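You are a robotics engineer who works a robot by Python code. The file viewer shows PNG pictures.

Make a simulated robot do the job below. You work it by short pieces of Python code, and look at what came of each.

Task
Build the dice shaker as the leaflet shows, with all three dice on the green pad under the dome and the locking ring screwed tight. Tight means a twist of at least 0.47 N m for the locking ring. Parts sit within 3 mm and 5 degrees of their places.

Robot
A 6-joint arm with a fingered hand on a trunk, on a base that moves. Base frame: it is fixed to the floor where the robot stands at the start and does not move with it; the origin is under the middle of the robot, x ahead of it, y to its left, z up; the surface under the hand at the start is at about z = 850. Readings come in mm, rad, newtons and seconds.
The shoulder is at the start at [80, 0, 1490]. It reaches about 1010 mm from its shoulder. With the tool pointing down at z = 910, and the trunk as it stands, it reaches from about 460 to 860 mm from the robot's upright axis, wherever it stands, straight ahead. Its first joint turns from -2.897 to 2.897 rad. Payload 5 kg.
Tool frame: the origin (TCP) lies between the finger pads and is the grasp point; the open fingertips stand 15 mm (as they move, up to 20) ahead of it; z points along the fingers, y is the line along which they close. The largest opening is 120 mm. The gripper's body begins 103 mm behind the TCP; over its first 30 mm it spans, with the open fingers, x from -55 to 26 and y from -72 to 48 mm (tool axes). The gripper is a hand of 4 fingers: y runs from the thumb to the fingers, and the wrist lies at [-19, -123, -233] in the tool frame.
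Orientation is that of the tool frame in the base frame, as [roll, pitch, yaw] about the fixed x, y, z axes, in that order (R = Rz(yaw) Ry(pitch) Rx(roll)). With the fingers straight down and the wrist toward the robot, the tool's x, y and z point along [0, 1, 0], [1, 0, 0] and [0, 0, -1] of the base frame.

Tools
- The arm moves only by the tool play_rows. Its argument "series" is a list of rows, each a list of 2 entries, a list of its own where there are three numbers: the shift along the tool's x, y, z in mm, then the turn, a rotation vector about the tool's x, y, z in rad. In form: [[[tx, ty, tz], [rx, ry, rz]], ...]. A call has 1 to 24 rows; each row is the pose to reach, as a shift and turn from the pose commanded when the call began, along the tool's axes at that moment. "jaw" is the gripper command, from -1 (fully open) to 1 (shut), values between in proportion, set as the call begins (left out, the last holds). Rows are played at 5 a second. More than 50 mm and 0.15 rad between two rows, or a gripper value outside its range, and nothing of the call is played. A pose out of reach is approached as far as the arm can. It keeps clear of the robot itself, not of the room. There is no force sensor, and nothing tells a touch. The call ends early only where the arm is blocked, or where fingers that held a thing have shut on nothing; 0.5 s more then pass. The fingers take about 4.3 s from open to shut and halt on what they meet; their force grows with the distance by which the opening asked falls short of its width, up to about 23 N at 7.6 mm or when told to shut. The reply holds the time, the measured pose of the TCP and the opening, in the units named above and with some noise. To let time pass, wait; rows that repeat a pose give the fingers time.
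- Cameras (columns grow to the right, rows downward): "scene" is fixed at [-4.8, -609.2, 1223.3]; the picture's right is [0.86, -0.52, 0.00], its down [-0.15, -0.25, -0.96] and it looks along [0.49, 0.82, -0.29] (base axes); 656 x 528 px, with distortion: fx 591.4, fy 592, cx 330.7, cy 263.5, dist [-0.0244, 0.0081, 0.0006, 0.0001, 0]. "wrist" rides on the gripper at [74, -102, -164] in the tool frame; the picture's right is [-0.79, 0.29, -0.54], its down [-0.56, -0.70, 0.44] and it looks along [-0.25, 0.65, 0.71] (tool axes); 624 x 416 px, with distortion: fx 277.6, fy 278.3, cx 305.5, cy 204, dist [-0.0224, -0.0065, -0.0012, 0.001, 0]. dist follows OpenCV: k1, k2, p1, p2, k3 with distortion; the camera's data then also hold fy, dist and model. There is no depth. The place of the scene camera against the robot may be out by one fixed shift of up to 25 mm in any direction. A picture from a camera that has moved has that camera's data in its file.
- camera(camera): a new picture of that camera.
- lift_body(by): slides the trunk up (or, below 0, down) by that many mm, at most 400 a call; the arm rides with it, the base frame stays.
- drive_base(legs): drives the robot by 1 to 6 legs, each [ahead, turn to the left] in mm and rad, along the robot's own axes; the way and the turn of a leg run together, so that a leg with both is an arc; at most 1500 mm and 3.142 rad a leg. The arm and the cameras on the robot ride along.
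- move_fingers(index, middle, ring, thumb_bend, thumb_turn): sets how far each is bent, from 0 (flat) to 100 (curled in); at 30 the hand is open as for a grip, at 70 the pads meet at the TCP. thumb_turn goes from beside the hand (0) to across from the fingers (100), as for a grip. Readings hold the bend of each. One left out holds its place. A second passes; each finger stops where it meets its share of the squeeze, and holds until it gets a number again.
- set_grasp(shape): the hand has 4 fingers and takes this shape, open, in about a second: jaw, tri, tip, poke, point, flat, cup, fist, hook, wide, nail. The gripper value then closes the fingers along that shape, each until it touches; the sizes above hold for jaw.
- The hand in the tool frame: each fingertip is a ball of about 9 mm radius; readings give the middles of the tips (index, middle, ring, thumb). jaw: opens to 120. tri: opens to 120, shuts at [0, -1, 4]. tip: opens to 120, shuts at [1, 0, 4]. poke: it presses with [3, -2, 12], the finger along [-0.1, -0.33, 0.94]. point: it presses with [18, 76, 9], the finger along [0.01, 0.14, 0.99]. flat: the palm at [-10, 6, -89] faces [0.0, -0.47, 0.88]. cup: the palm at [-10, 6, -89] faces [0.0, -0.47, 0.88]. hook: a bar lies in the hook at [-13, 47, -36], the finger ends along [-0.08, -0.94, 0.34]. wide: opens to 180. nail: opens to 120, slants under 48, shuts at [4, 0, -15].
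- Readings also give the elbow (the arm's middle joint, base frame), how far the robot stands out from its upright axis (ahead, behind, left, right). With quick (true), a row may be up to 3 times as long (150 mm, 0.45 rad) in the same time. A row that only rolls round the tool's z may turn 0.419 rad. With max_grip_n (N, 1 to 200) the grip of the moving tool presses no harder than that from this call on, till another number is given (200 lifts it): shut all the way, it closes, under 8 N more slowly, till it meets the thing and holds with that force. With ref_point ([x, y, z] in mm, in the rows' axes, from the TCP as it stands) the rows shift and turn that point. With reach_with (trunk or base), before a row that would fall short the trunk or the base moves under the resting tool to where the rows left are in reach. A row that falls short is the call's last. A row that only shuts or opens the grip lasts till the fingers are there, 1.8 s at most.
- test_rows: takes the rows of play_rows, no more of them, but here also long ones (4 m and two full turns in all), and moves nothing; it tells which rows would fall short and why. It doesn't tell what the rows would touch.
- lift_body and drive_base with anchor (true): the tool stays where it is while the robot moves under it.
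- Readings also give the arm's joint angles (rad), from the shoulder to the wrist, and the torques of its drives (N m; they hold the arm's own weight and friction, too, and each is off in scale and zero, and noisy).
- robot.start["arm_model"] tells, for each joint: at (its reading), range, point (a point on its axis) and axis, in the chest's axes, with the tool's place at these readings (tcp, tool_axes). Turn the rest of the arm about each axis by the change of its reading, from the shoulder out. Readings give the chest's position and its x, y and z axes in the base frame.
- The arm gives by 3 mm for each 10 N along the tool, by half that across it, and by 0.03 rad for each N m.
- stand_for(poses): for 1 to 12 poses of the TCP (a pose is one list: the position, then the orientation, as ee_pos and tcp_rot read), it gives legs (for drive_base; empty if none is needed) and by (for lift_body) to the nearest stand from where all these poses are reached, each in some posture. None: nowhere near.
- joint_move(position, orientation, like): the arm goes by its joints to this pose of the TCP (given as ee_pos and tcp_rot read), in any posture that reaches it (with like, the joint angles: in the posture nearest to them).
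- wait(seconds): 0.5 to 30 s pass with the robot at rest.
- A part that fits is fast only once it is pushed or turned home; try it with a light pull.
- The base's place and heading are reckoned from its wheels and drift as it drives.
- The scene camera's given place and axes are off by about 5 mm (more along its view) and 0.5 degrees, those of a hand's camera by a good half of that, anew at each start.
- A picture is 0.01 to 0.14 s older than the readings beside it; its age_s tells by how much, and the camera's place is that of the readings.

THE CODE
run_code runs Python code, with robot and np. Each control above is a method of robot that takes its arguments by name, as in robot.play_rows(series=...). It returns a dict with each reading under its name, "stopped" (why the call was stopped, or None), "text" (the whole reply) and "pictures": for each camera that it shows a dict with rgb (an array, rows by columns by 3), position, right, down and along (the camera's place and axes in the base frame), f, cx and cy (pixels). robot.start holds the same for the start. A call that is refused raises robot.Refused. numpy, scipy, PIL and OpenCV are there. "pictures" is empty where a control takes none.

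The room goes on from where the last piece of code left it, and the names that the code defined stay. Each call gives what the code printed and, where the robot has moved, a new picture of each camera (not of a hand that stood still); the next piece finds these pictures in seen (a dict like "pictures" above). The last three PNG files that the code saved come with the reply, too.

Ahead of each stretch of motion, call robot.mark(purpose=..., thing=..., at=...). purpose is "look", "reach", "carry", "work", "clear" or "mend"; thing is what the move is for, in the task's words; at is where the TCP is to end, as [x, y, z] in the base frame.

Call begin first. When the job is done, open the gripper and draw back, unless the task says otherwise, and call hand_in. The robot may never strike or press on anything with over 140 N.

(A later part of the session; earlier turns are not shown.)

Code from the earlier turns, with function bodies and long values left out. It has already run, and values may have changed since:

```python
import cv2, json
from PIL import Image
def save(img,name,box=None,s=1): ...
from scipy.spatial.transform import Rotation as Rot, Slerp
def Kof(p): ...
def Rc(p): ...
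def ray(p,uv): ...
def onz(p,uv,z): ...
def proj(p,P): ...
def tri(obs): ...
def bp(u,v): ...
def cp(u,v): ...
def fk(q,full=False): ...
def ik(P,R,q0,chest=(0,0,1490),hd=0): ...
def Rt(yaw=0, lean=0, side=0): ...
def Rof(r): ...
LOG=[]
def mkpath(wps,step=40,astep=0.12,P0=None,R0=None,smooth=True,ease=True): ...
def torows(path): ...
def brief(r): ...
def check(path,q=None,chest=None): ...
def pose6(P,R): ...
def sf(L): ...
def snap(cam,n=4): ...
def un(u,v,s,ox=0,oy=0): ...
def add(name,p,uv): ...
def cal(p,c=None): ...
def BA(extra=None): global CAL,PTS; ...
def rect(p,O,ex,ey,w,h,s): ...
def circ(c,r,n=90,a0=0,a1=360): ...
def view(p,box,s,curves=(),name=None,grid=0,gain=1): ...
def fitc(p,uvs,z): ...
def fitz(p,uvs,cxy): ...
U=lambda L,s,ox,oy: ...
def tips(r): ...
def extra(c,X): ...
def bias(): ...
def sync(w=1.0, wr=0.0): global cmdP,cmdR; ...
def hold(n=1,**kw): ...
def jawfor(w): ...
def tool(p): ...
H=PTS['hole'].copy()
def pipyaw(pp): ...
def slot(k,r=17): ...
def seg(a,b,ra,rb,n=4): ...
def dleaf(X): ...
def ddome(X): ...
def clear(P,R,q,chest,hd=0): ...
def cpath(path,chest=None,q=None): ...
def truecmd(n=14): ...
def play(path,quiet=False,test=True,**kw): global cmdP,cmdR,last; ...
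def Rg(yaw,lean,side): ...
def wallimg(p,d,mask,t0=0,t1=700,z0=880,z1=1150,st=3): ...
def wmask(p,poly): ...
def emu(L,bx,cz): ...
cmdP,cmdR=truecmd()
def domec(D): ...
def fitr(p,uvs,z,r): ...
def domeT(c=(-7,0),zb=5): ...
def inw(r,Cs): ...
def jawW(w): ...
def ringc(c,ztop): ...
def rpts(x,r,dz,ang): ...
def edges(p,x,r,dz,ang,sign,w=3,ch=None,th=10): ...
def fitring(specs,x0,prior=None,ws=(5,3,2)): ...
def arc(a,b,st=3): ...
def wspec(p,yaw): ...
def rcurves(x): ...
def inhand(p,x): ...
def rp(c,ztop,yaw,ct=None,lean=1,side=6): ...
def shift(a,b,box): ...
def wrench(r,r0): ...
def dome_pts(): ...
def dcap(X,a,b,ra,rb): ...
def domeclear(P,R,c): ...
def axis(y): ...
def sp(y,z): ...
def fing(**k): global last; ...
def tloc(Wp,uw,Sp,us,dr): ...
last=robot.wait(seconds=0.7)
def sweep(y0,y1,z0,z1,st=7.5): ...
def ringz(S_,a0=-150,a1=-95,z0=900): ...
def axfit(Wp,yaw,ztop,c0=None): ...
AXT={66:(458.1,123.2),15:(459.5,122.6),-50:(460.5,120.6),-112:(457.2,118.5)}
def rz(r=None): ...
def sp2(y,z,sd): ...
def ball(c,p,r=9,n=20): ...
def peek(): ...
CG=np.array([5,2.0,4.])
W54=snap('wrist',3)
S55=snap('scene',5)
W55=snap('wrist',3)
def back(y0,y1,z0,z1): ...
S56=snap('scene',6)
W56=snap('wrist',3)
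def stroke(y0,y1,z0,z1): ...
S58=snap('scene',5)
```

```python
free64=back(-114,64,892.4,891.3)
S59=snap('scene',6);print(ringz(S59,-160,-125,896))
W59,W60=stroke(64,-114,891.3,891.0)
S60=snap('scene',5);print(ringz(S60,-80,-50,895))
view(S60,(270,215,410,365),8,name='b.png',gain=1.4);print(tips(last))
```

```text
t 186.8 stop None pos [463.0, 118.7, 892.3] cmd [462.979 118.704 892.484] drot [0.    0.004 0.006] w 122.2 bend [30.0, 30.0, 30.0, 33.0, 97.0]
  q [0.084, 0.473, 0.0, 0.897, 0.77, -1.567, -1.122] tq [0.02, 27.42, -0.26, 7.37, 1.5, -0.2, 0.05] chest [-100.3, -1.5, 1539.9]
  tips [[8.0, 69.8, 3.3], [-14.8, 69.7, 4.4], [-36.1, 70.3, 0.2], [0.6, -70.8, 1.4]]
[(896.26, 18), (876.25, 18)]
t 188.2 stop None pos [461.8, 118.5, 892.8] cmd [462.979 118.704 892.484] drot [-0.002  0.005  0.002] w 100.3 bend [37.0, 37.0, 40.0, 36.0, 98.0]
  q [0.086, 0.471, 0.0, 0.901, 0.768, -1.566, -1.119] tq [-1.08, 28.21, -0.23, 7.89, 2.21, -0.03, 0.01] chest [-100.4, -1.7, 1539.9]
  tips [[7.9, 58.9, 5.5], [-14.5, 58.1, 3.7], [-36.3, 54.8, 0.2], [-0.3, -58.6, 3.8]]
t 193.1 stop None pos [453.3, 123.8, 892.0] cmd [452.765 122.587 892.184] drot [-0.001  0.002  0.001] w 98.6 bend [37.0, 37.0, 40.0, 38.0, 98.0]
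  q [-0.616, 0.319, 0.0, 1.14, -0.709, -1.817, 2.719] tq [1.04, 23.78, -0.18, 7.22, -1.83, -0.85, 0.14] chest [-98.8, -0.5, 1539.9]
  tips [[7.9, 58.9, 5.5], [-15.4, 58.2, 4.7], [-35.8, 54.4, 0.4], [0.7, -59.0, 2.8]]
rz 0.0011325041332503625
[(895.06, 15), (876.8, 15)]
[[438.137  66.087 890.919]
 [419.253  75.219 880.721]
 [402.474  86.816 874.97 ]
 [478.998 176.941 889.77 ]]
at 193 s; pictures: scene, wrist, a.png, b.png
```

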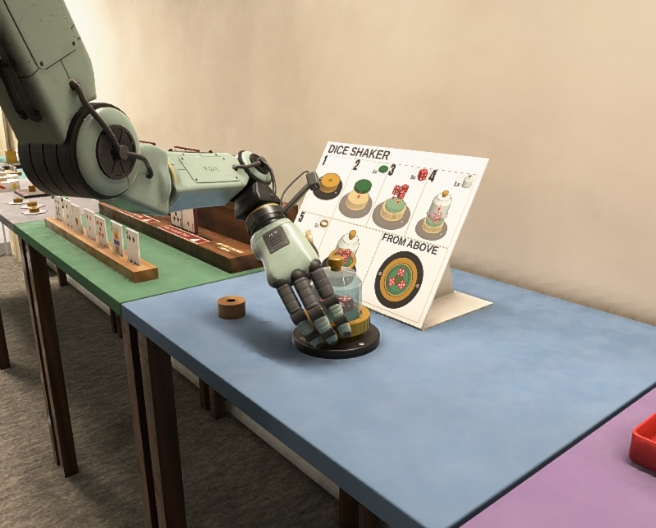

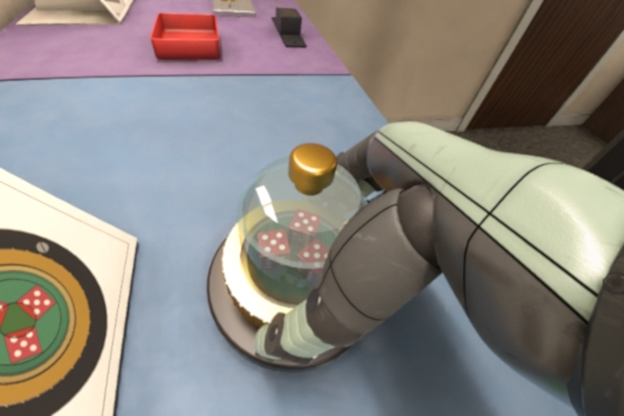

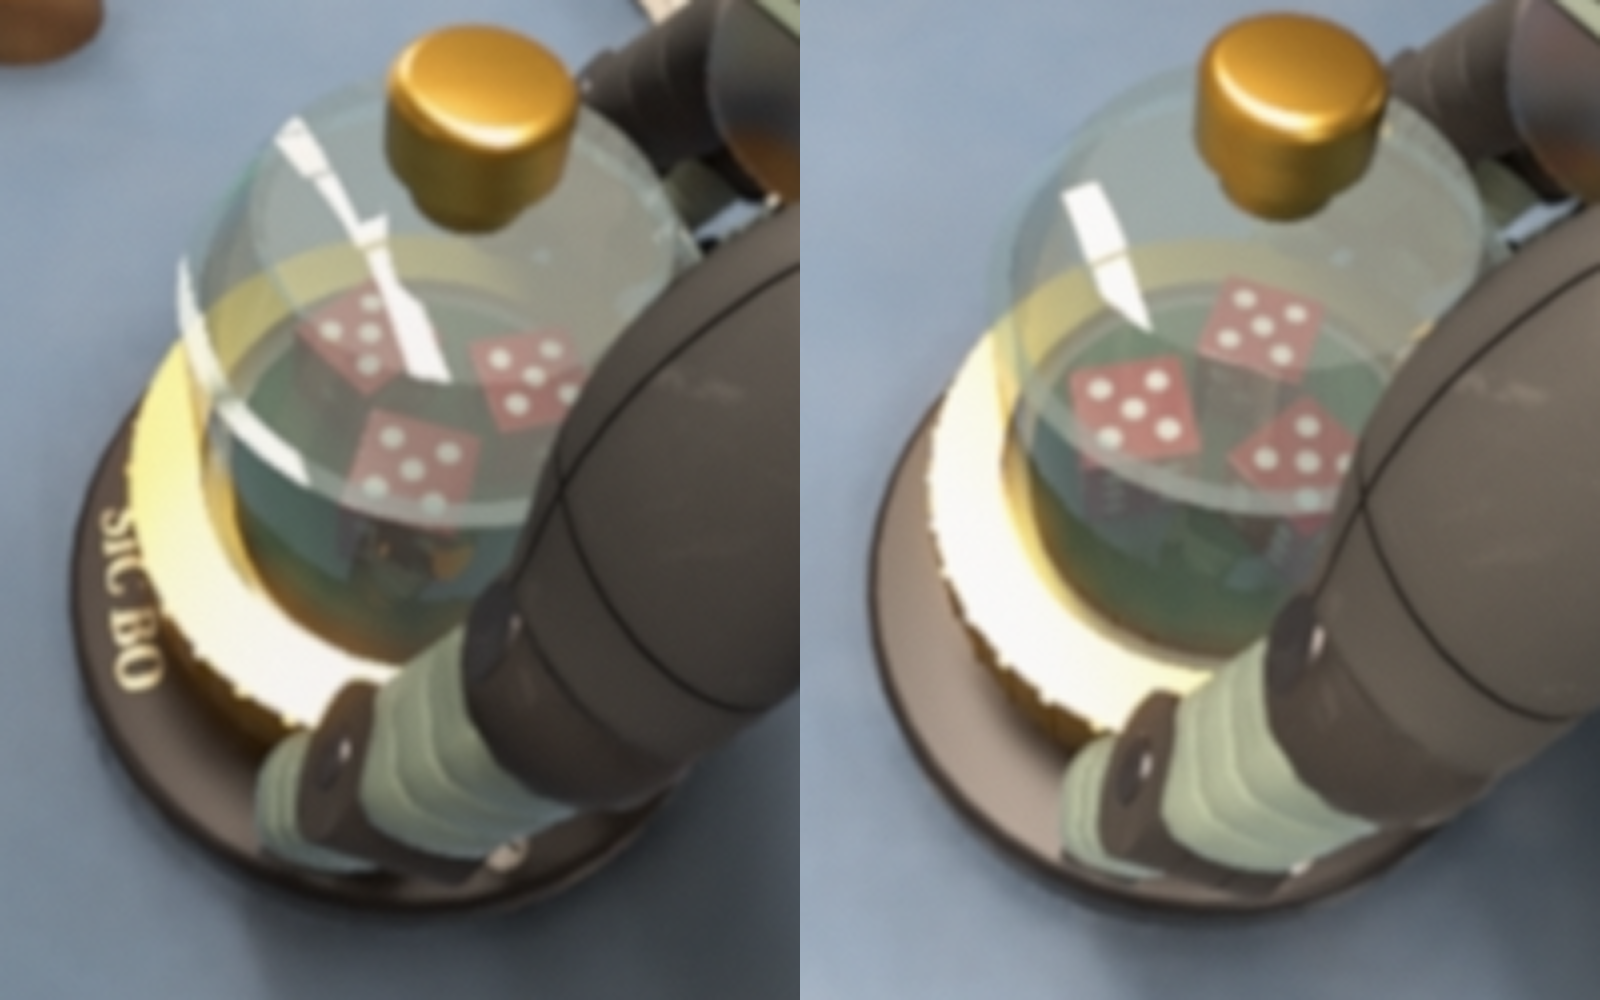

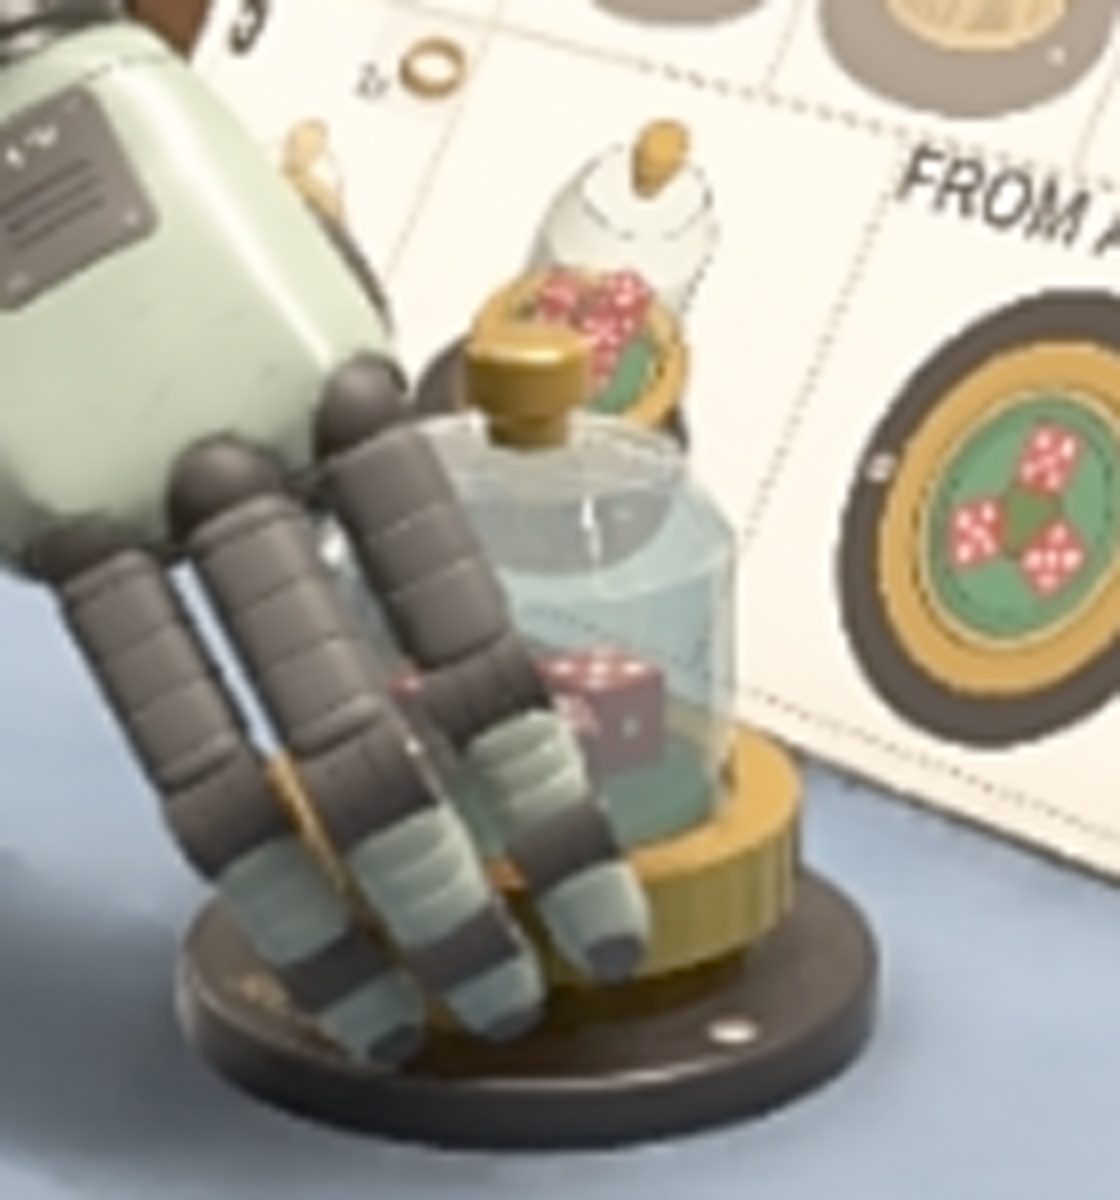

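```python
free64=back(-114,64,891.0,890.4)
S61=snap('scene',6);print(ringz(S61,-160,-125,894.7))
W61,W62=stroke(64,-114,890.4,890.1)
S62=snap('scene',5);print(ringz(S62,-80,-50,893.6))
view(S62,(270,215,410,365),8,name='b.png',gain=1.4);print(tips(last))
```

```text
t 199.6 stop None pos [463.3, 118.8, 892.6] cmd [462.979 118.704 891.584] drot [ 0.001 -0.001 -0.001] w 121.4 bend [30.0, 29.0, 29.0, 29.0, 97.0]
  q [0.084, 0.469, 0.0, 0.904, 0.771, -1.562, -1.122] tq [0.37, 27.07, -0.3, 7.53, 1.47, -0.18, 0.05] chest [-99.5, -0.4, 1539.7]
  tips [[7.7, 70.2, 3.3], [-14.5, 70.6, 3.9], [-36.3, 71.0, -1.2], [-0.4, -71.4, 1.9]]
[(894.84, 18), (875.97, 18)]
t 200.8 stop None pos [462.1, 117.3, 891.8] cmd [462.979 118.704 891.584] drot [-0.    -0.002 -0.003] w 103.0 bend [36.0, 37.0, 39.0, 36.0, 98.0]
  q [0.086, 0.468, 0.0, 0.906, 0.77, -1.562, -1.121] tq [-1.84, 28.86, -0.5, 7.3, 1.93, -0.03, 0.07] chest [-99.9, -1.3, 1540.5]
  tips [[7.1, 59.2, 5.7], [-13.6, 57.3, 4.4], [-35.8, 57.1, -0.5], [-0.7, -58.0, 3.8]]
t 205.8 stop None pos [453.2, 124.2, 892.2] cmd [452.765 122.587 891.284] drot [-0.004 -0.005  0.013] w 100.2 bend [36.0, 38.0, 40.0, 37.0, 98.0]
  q [-0.62, 0.314, 0.0, 1.145, -0.716, -1.808, 2.714] tq [2.48, 22.65, -0.42, 6.88, -1.77, -1.05, 0.31] chest [-99.8, 0.4, 1540.4]
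  tips [[7.3, 59.0, 4.7], [-15.4, 58.0, 5.2], [-36.4, 54.5, 0.2], [1.3, -58.3, 4.0]]
rz 0.013126833975234812
[(894.19, 15), (875.97, 15)]
[[437.865  66.573 891.615]
 [420.118  75.268 880.39 ]
 [402.336  86.708 874.809]
 [479.007 176.561 889.216]]
at 206 s; pictures: scene, wrist, a.png, b.png
```

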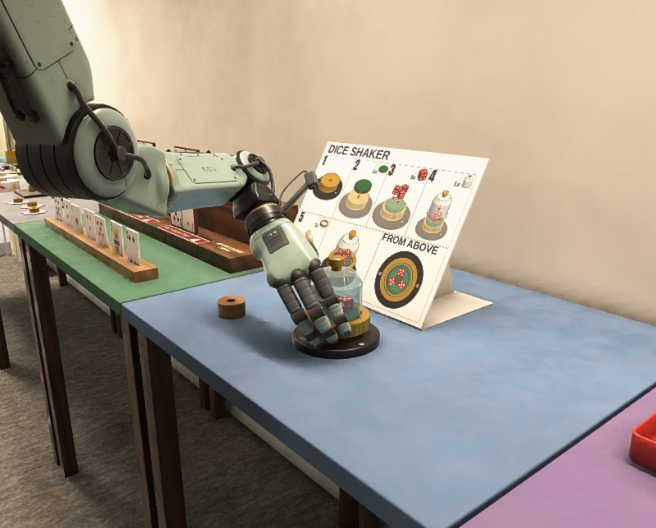

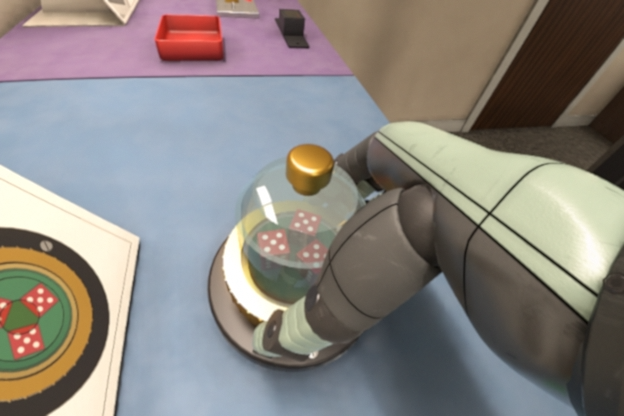

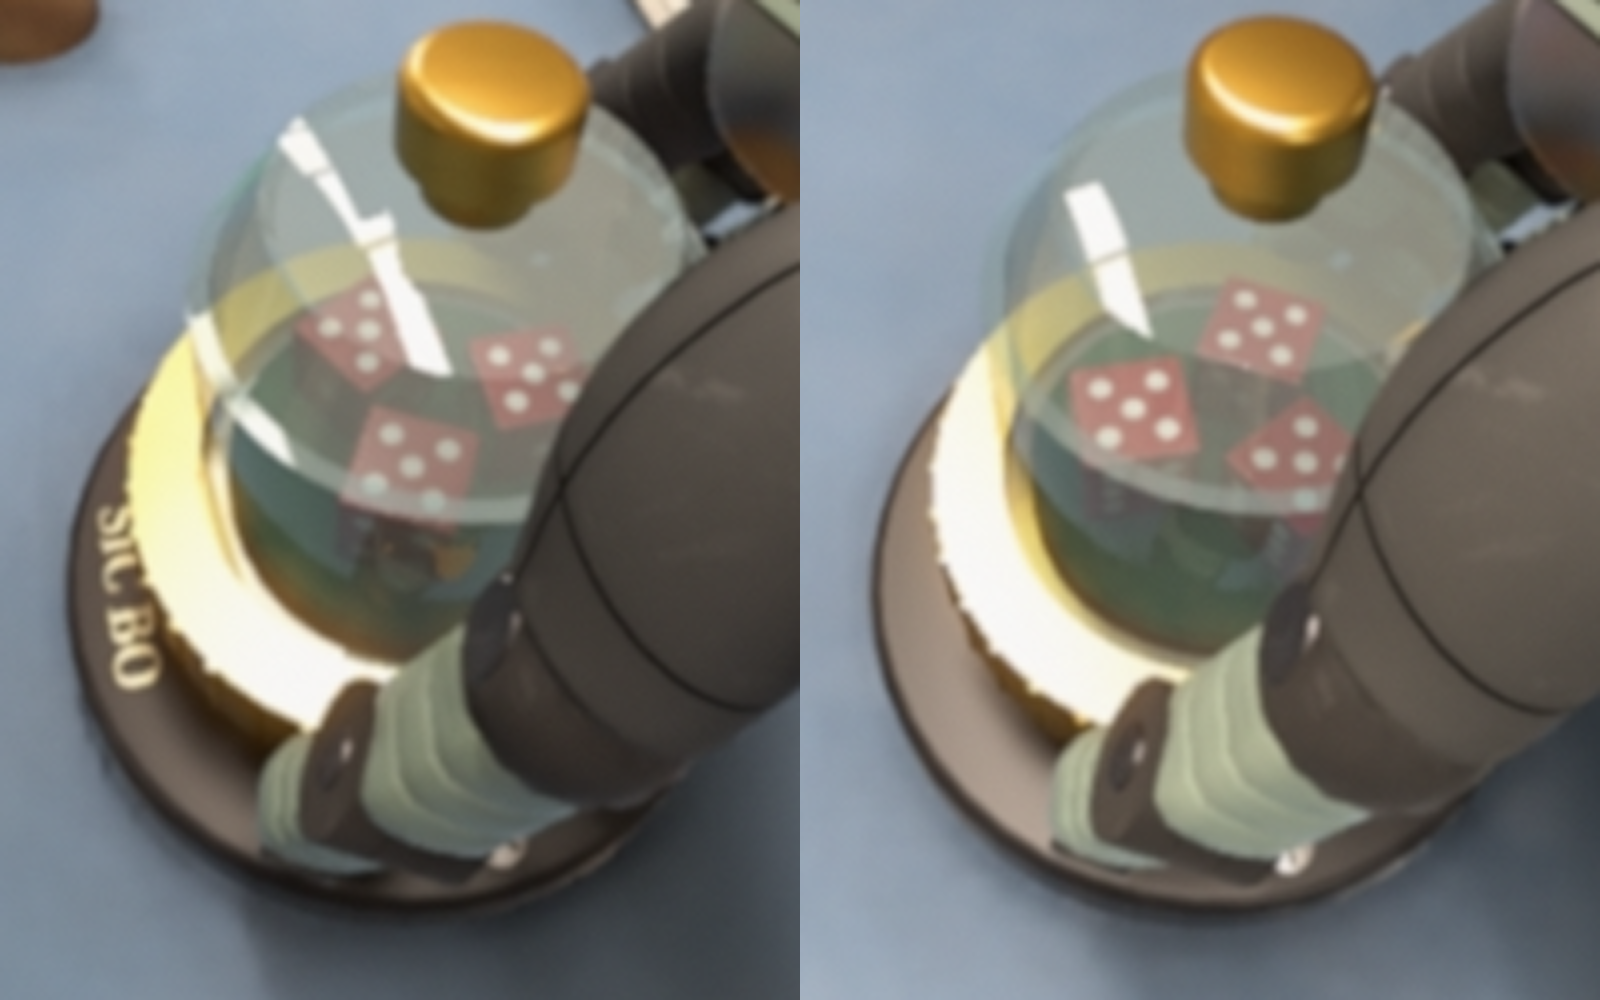

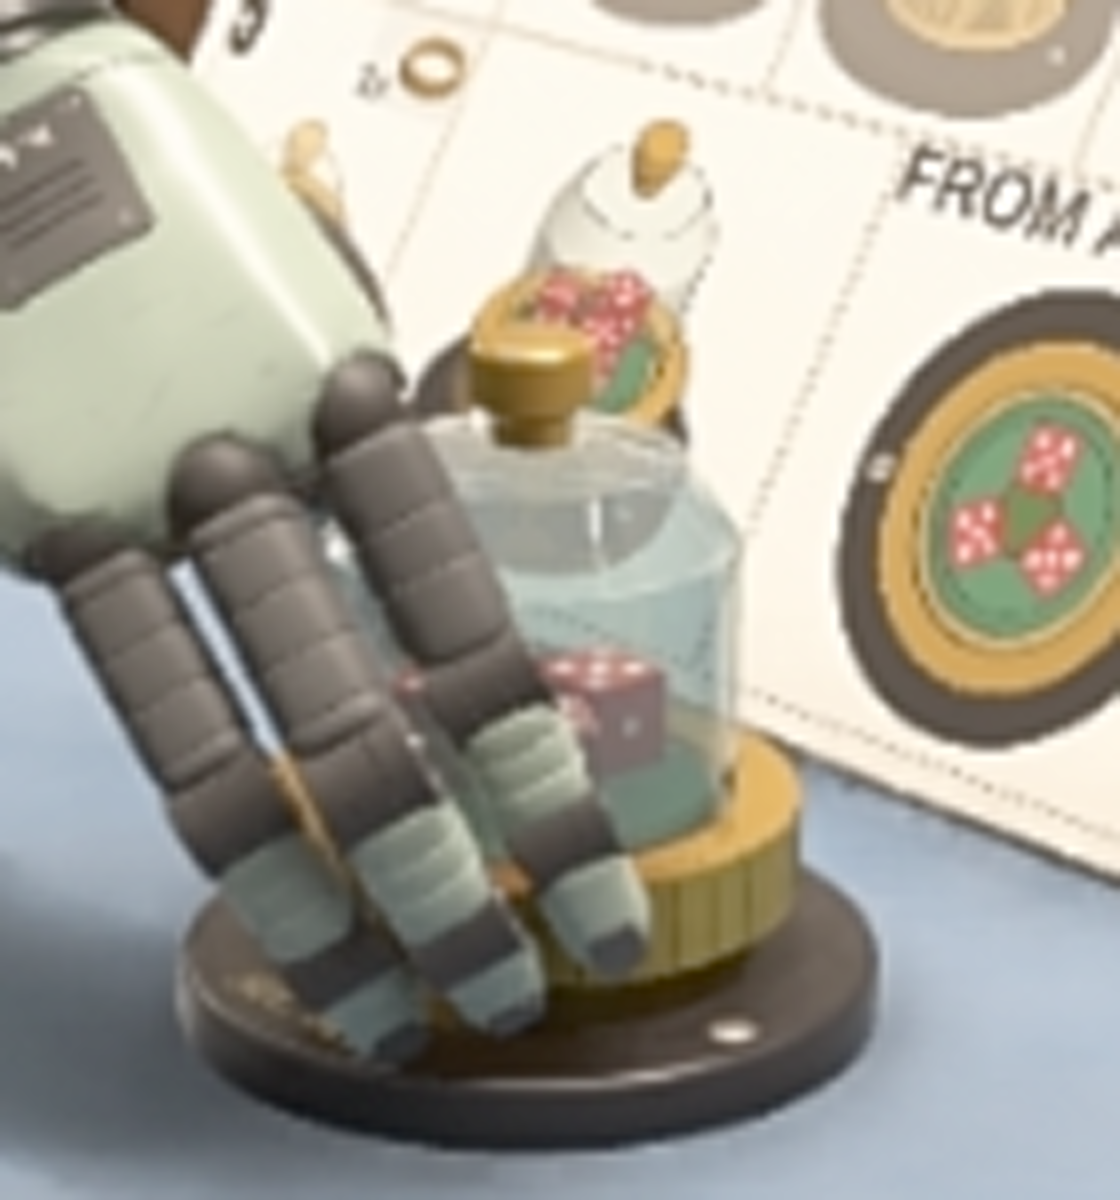

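```python
def twist(r,r0):
    Jm,dt=wrench(r,r0);w=np.linalg.solve(Jm.T,dt)
    c=Rof(r)@CG/1000.
    return w[:3].round(1),(w[3:]-np.cross(c,w[:3])).round(2)
fr=[r for r in LOG if r['t'] in (125.1,139.7,151.2,152.1)]
F0={'joint torques':np.mean([r['joint torques'] for r in fr],0)};print(F0,np.std([r['joint torques'] for r in fr],0))
for r in LOG:
    if r['t'] in (123.8,138.5,167.3,180.3,193.1,205.8): print(r['t'],twist(r,F0))
def camrot(A,B):
    # rotation of the camera from A to B in base axes, from far background features
    a=cv2.cvtColor(A['rgb'],cv2.COLOR_RGB2GRAY);b=cv2.cvtColor(B['rgb'],cv2.COLOR_RGB2GRAY)
    m=np.zeros_like(a);m[:110,:]=255
    p=cv2.goodFeaturesToTrack(a,60,0.03,6,mask=m);q,st,_=cv2.calcOpticalFlowPyrLK(a,b,p,None,winSize=(15,15))
    p=p[st==1];q=q[st==1]
    d=lambda u:np.c_[(u-[305.5,204])/278,np.ones(len(u))]@np.array([A['right'],A['down'],A['along']])
    da,db=d(p),d(q);x=np.arctan2(da[:,1],da[:,0])-np.arctan2(db[:,1],db[:,0]);return round(float(np.median(x)),4),len(x)
for n in ('W58','W60','W62'): print(n,camrot(W55,globals()[n]))
print([j['range'] for j in robot.start['arm_model']['joints']] if 'joints' in robot.start['arm_model'] else robot.start['arm_model'].keys())
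print(robot.test_rows(series=torows([sp(y,890) for y in (-118,-122,-126,-130,-134)]))['text'])
```

```text
{'joint torques': array([-0.22 , 22.71 , -0.408,  7.125, -1.638, -0.49 , -0.02 ])} [0.218 0.259 0.113 0.197 0.06  0.037 0.031]
123.8 (array([ 4.9, 16.2, -2.1]), array([-2.12,  0.86, -1.62]))
138.5 (array([ 3.1,  7.5, -2.4]), array([-0.85,  0.66, -0.96]))
167.3 (array([ 2.1, -1.2, -0.9]), array([ 0.1 ,  0.16, -0.18]))
180.3 (array([-0.5,  0.5,  1.1]), array([-0.5 ,  0.19, -0.49]))
193.1 (array([ 3.1, -0.1,  0.3]), array([-0.22,  0.67, -0.81]))
205.8 (array([ 3. , -3.1, -0.2]), array([ 0.29,  0.63, -0.84]))
W58 (-0.0161, 43)
W60 (-0.0146, 43)
W62 (-0.0043, 43)
dict_keys(['at', 'range', 'point', 'axis', 'slides', 'tcp', 'tool_axes'])
every row is in reach
fingertips at the last pose, as now bent (base frame): [[420.0, 76.0, 890.0], [406.0, 90.0, 880.0], [393.0, 106.0, 875.0], [497.0, 164.0, 888.0]]
at 206 s; pictures: scene, wrist
```

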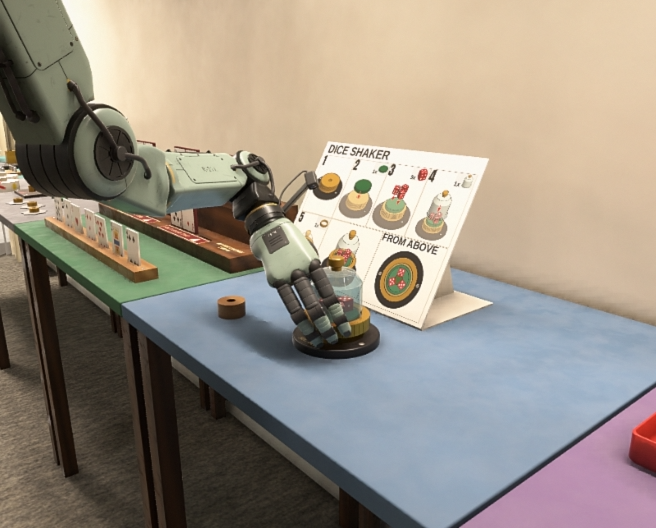

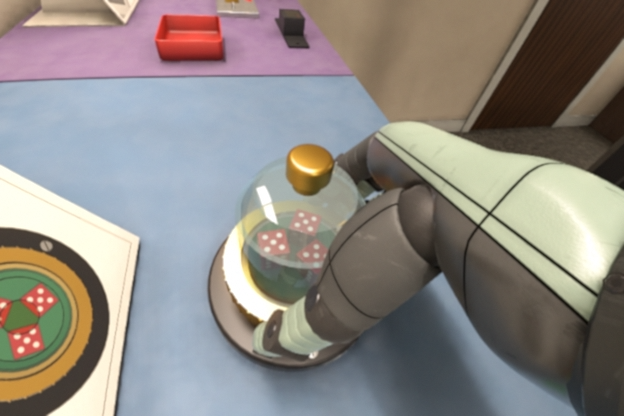

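```python
robot.mark(purpose='work',thing='locking ring',at=sp(-122,890.1)[0].tolist())
hold(1,jaw=jawW(88),max_grip_n=200);print(rz())
W63=snap('wrist',3);S63=snap('scene',6)
play(sweep(-114,-122,890.1,890.1,2.7));print(rz())
W64=snap('wrist',3);S64=snap('scene',6)
Image.fromarray(np.hstack([view(W_,(190,140,390,390),4) for W_ in (W63,W64)])).save('a.png')
Image.fromarray(np.hstack([view(S_,(330,295,380,345),10,gain=1.4) for S_ in (S62,S63,S64)])).save('b.png')
```

```text
t 206.4 stop None pos [453.5, 124.3, 892.1] cmd [452.765 122.587 891.284] drot [-0.003 -0.     0.012] w 98.6 bend [36.0, 38.0, 40.0, 38.0, 98.0]
  q [-0.618, 0.316, 0.0, 1.143, -0.712, -1.812, 2.712] tq [2.09, 21.28, -0.59, 6.54, -1.82, -1.23, 0.29] chest [-99.3, 0.3, 1540.5]
  tips [[7.3, 59.0, 4.7], [-14.2, 56.9, 5.0], [-35.5, 54.5, 0.4], [1.1, -57.1, 3.8]]
0.011660339159787994
t 207.5 stop None pos [453.8, 125.1, 892.7] cmd [453.423 123.231 891.284] drot [ 0.004 -0.006  0.029] w 99.6 bend [36.0, 37.0, 41.0, 38.0, 100.0]
  q [-0.606, 0.377, 0.0, 1.054, -0.668, -1.852, 2.82] tq [2.49, 20.78, -0.07, 5.84, -1.17, -1.34, 0.49] chest [-99.9, 0.1, 1540.5]
  tips [[8.0, 59.3, 6.5], [-11.9, 57.8, 4.5], [-35.5, 54.5, 0.4], [-3.2, -57.3, 3.6]]
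0.02908086135744057
at 208 s; pictures: scene, wrist, a.png, b.png
```

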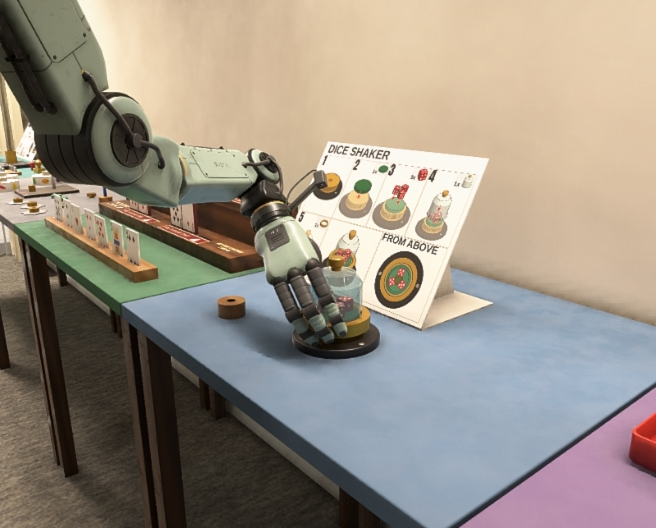

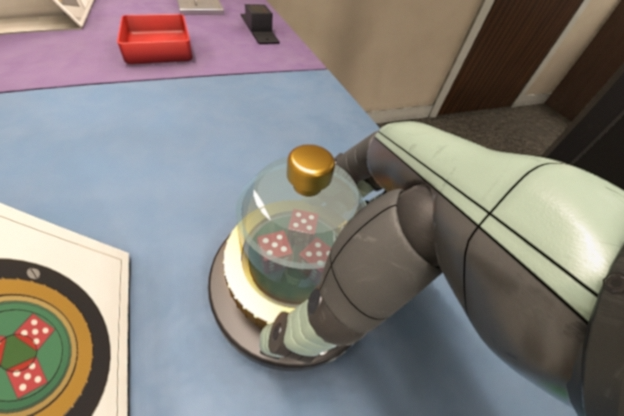

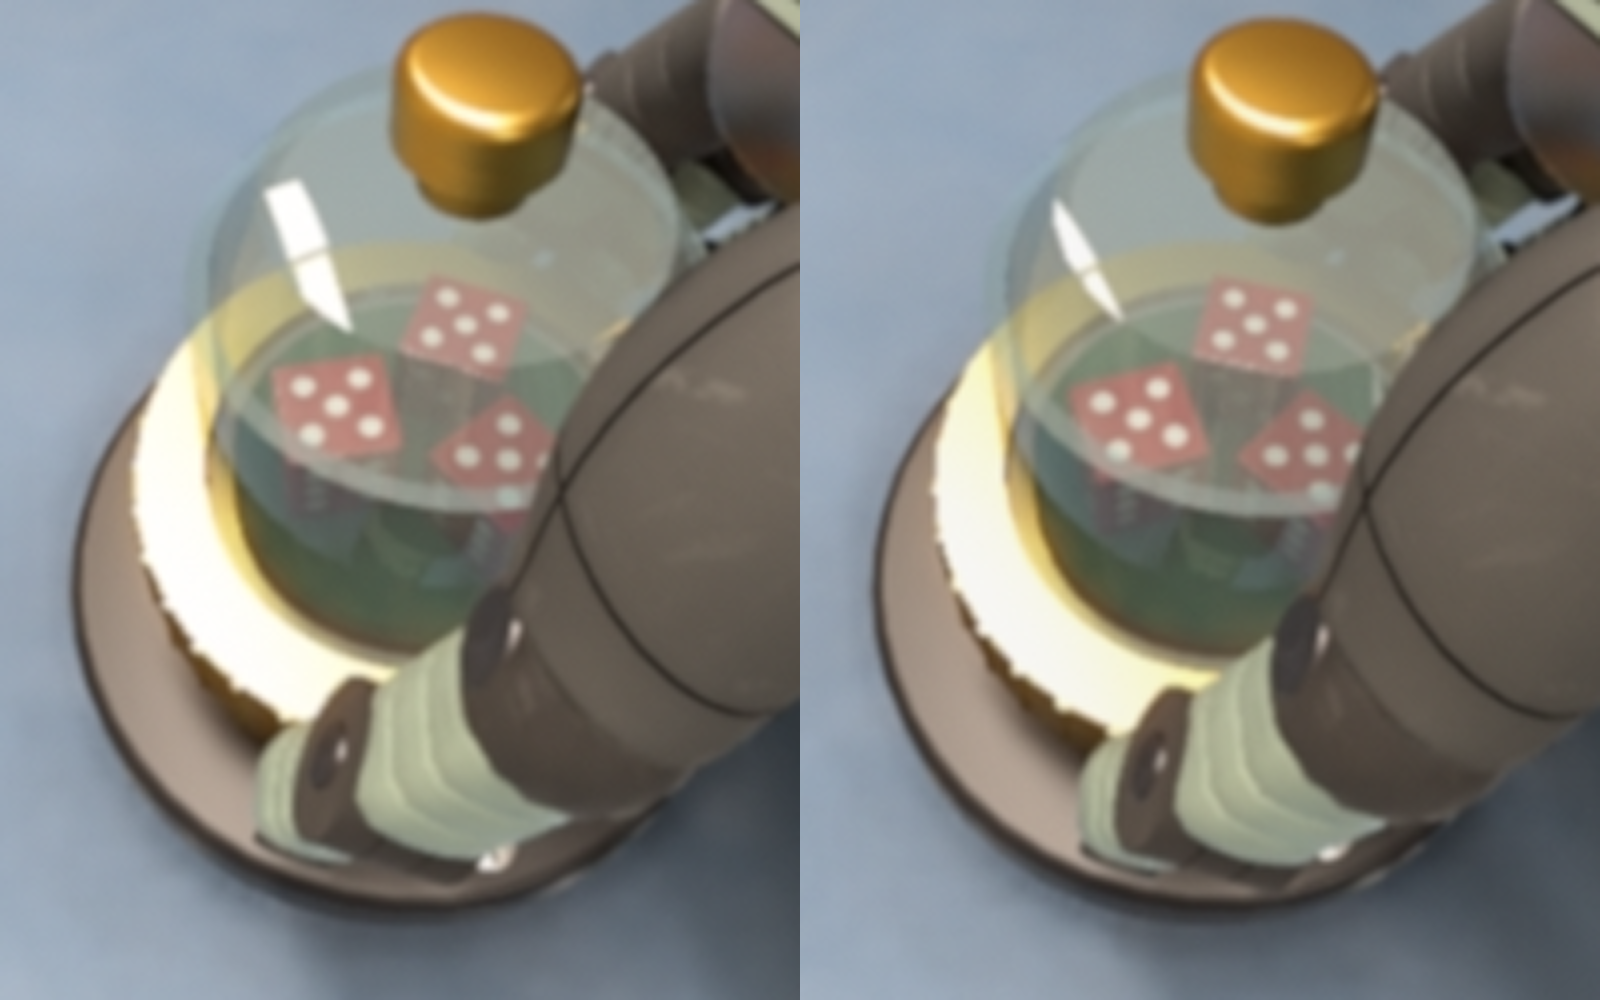

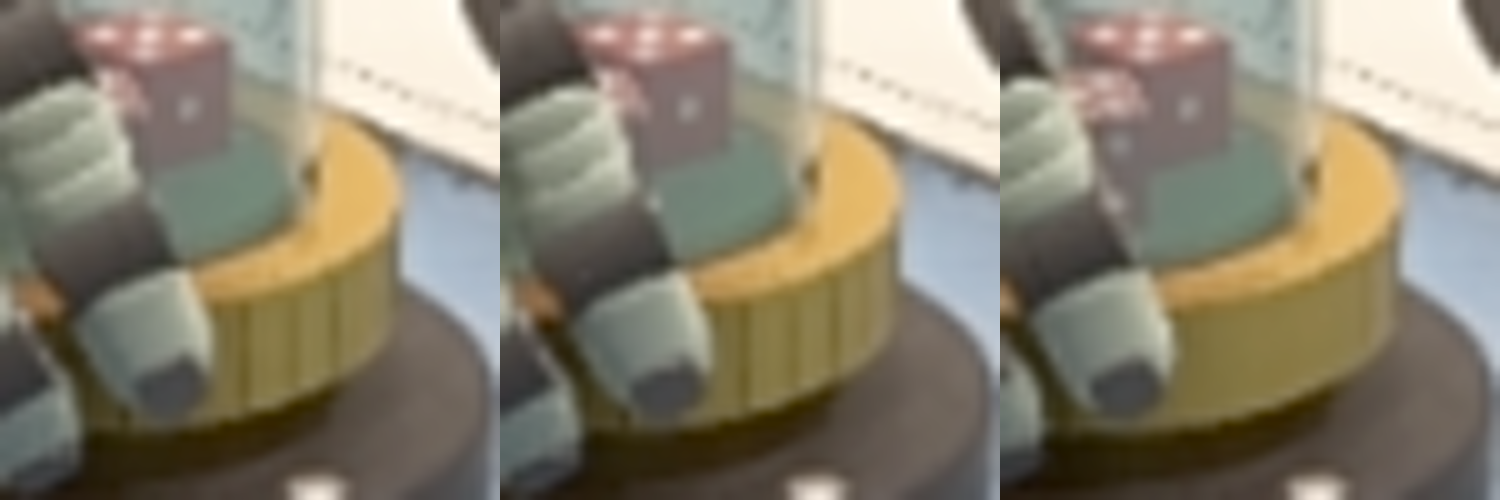

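```python
robot.mark(purpose='work',thing='locking ring',at=sp(-129,890.1)[0].tolist())
play(sweep(-122,-129,890.1,890.1,2.4));print(rz())
W65=snap('wrist',4);S65=snap('scene',6)
Image.fromarray(np.hstack([view(W_,(210,240,300,350),6) for W_ in (W63,W64,W65)])).save('a.png')
Image.fromarray(np.hstack([view(S_,(330,295,380,345),10,gain=1.4) for S_ in (S63,S64,S65)])).save('b.png')
print(ringz(S65,-80,-50,893.6))
print('mean yaw lag',Rot.from_matrix(tool(W65)[1]@cmdR.T).as_rotvec())
```

```text
t 208.8 stop None pos [451.3, 126.2, 892.5] cmd [454.068 123.714 891.284] drot [0.003 0.003 0.031] w 97.5 bend [37.0, 39.0, 41.0, 38.0, 100.0]
  q [-0.593, 0.447, 0.0, 0.941, -0.613, -1.89, 2.934] tq [6.64, 24.53, -0.57, 6.09, -2.61, -0.77, 0.73] chest [-100.5, 2.7, 1540.2]
  tips [[6.4, 58.8, 5.2], [-15.2, 55.6, 4.8], [-35.5, 54.5, 0.4], [-3.2, -56.2, 4.4]]
0.030955640386226526
[(894.13, 15), (875.96, 15)]
mean yaw lag [0.001 0.001 0.032]
at 209 s; pictures: scene, wrist, a.png, b.png
```

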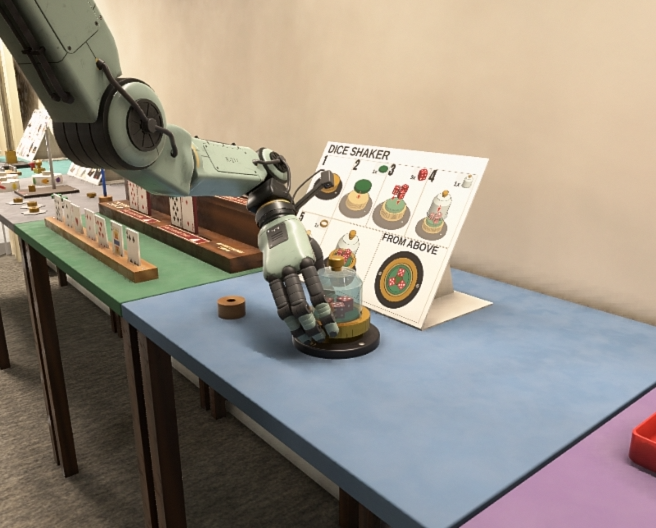

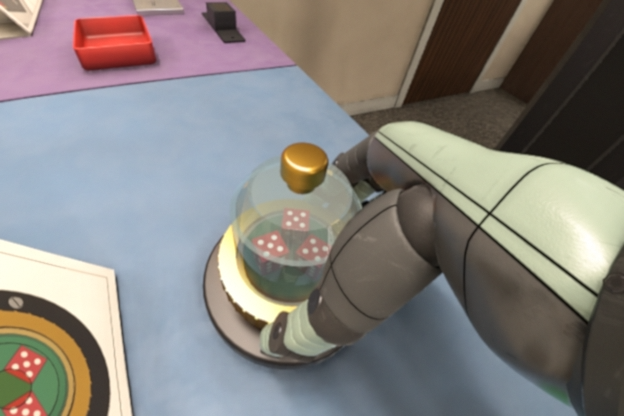

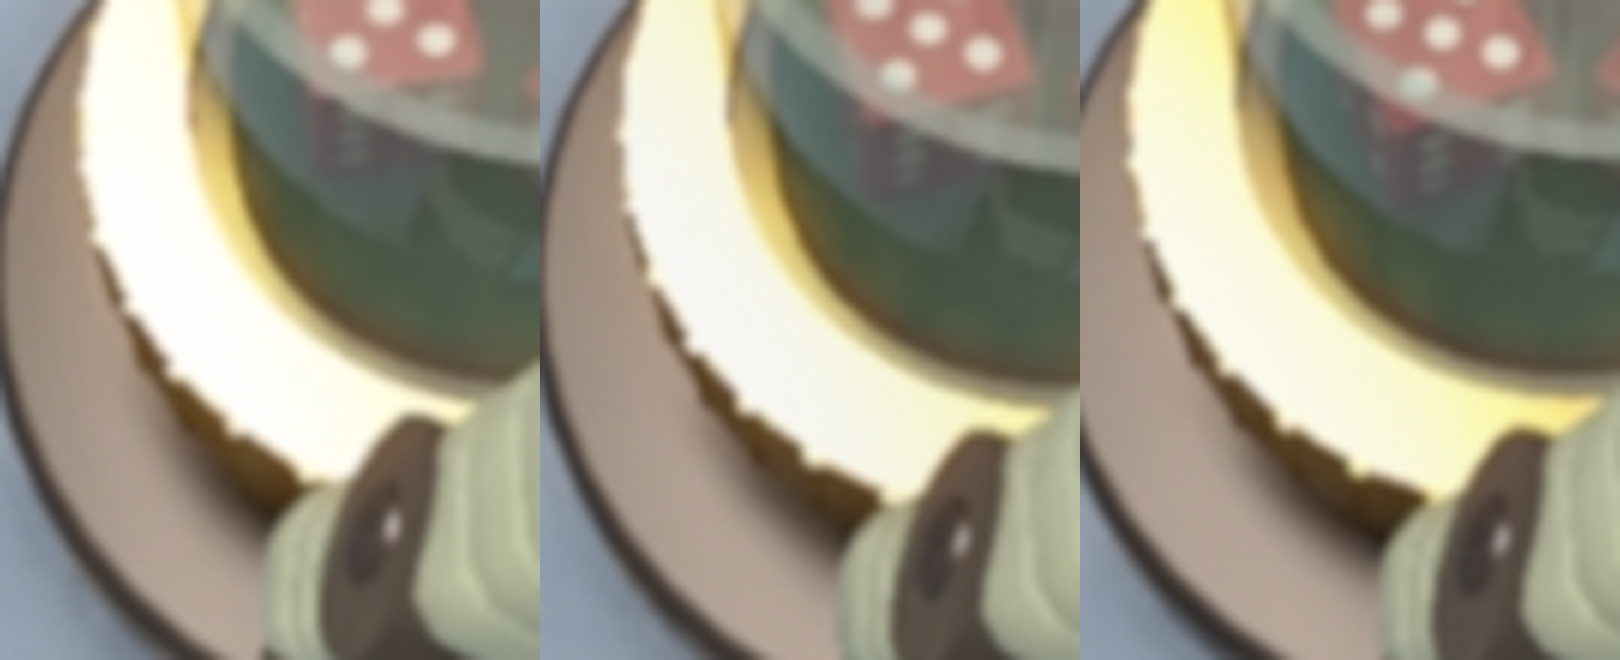

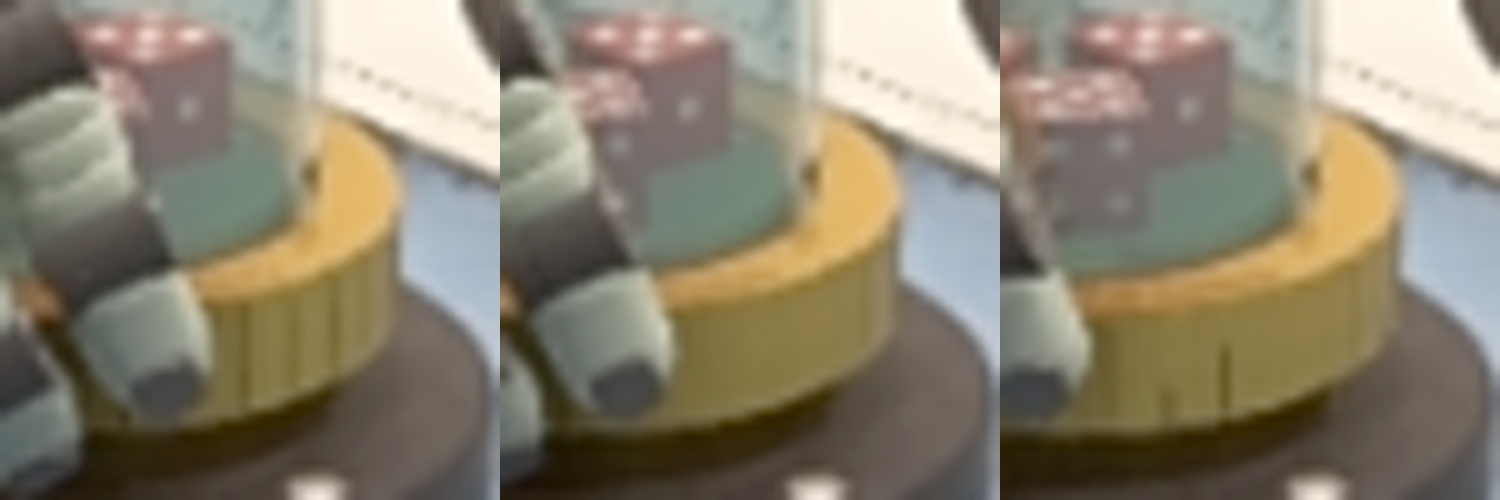

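```python
from scipy.ndimage import map_coordinates
def ribs(Wp,yaw):
    x=axfit(Wp,yaw,893.9)
    a=np.arange(yaw+95,yaw+160,.25);g=Wp['rgb'][...,1].astype(float);v=0
    for r_ in (52.2,52.6,53.0):
        P=np.c_[x[0]+r_*np.cos(np.radians(a)),x[1]+r_*np.sin(np.radians(a)),np.full(len(a),893.9)]
        uv=proj(cal(Wp),P);v=v+map_coordinates(g,[uv[:,1],uv[:,0]],order=1)
    v=v-np.polyval(np.polyfit(a,v,4),a)
    out=[]
    for n in (32,36,40):
        z=(v*np.exp(1j*n*np.radians(a))).sum();out.append((n,round(abs(z)),round(np.degrees(np.angle(z))/n,2)))
    return out
for n,y in (('W62',-114),('W63',-114),('W64',-122),('W65',-129)): print(n,ribs(globals()[n],y))
P1=cmdP-cmdR[:,2]*70;P2=P1+np.array([-55,15,85.])
out=mkpath([(P1,cmdR,18),(P2,Rg(-115,0,22),30)])
cpath(out);print([domeclear(P,R,H) for P,R in out[:4]])
print(robot.test_rows(series=torows(out))['text'])
```

```text
fit [458.34 117.31 893.9 ] tilt deg [ 0. -0.] n [45] med 0.23
ring off world [-1.625 -0.716] tool [-1.065  1.299] => cmd axis [456.075 117.484]
W62 [(32, 2041, np.float64(-3.8)), (36, 5906, np.float64(-0.4)), (40, 3130, np.float64(1.58))]
fit [457.16 118.26 893.9 ] tilt deg [ 0. -0.] n [45] med 0.26
ring off world [-1.874 -1.135] tool [-1.123  1.782] => cmd axis [455.826 117.065]
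W63 [(32, 2562, np.float64(-3.54)), (36, 6302, np.float64(0.11)), (40, 3458, np.float64(2.52))]
fit [458.36 117.96 893.9 ] tilt deg [ 0. -0.] n [43] med 0.27
ring off world [-2.083 -0.763] tool [-1.244  1.707] => cmd axis [455.617 117.437]
W64 [(32, 3519, np.float64(-4.36)), (36, 6421, np.float64(-1.7)), (40, 2356, np.float64(0.07))]
fit [457.1  118.11 893.9 ] tilt deg [-0. -0.] n [40] med 0.36
ring off world [ 1.117 -3.235] tool [2.514 1.903] => cmd axis [458.817 114.965]
W65 [(32, 1551, np.float64(-4.67)), (36, 6294, np.float64(-3.09)), (40, 3409, np.float64(-1.68))]
[451. 126. 899.] [-0.59  0.45  0.95 -0.61 -1.91  2.95] {'e': 0.0, 'hand': 111, 'cam': 142, 'arm': 184, 'wall': 351, 'dome': 203, 'elbow': [156.0, 120.0, 1191.0]}
[445. 131. 913.] [-0.6   0.43  1.03 -0.61 -1.97  2.92] {'e': 0.0, 'hand': 121, 'cam': 154, 'arm': 196, 'wall': 356, 'dome': 208, 'elbow': [149.0, 118.0, 1186.0]}
[439. 136. 928.] [-0.61  0.42  1.09 -0.62 -2.01  2.91] {'e': 3.2, 'hand': 133, 'cam': 166, 'arm': 206, 'wall': 361, 'dome': 213, 'elbow': [143.0, 118.0, 1184.0]}
[433. 141. 942.] [-0.62  0.41  1.11 -0.63 -2.01  2.91] {'e': 17.3, 'hand': 145, 'cam': 178, 'arm': 211, 'wall': 367, 'dome': 219, 'elbow': [141.0, 118.0, 1183.0]}
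[425. 145. 959.] [-0.63  0.39  1.16 -0.65 -2.01  2.88] {'e': 32.9, 'hand': 160, 'cam': 193, 'arm': 222, 'wall': 375, 'dome': 225, 'elbow': [132.0, 115.0, 1178.0]}
[410. 149. 981.] [-0.65  0.3   1.34 -0.68 -2.01  2.76] {'e': 51.6, 'hand': 184, 'cam': 217, 'arm': 255, 'wall': 390, 'dome': 230, 'elbow': [106.0, 99.0, 1163.0]}
[ 396.  153. 1004.] [-0.67  0.22  1.51 -0.71 -2.01  2.64] {'e': 67.1, 'hand': 209, 'cam': 242, 'arm': 291, 'wall': 406, 'dome': 239, 'elbow': [80.0, 82.0, 1152.0]}
[ 381.  157. 1027.] [-0.68  0.16  1.66 -0.73 -2.01  2.53] {'e': 80.5, 'hand': 234, 'cam': 267, 'arm': 326, 'wall': 421, 'dome': 249, 'elbow': [58.0, 67.0, 1144.0]}
[ 374.  159. 1038.] [-0.69  0.13  1.72 -0.74 -2.01  2.48] {'e': 86.6, 'hand': 246, 'cam': 279, 'arm': 343, 'wall': 429, 'dome': 255, 'elbow': [48.0, 60.0, 1141.0]}
[{'palm': 17, 'index': 12, 'mid': 22, 'thumb': 9}, {'palm': 30, 'index': 22, 'mid': 32, 'thumb': 12}, {'palm': 44, 'index': 32, 'mid': 42, 'thumb': 15}, {'palm': 58, 'index': 44, 'mid': 54, 'thumb': 23}]
would fall short: row 3, 4, 5, 6, 7, 8, 9 (row 3: joint 5 at its end (1 is at the shoulder); short by 3.0 mm and 0.0 rad; no clear posture reaches the last pose from here; it does with the base -200.0 mm ahead and 0.0 to the left; it does with the tool turned by [0.436, -0.209, 0.192] rad about the base axes; with reach_with the robot looks for a place from which the rows are in reach)
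fingertips at the last pose, as now bent (base frame): [[356.0, 102.0, 1036.0], [339.0, 114.0, 1028.0], [320.0, 125.0, 1025.0], [396.0, 211.0, 1033.0]]
at 209 s; pictures: scene, wrist
```

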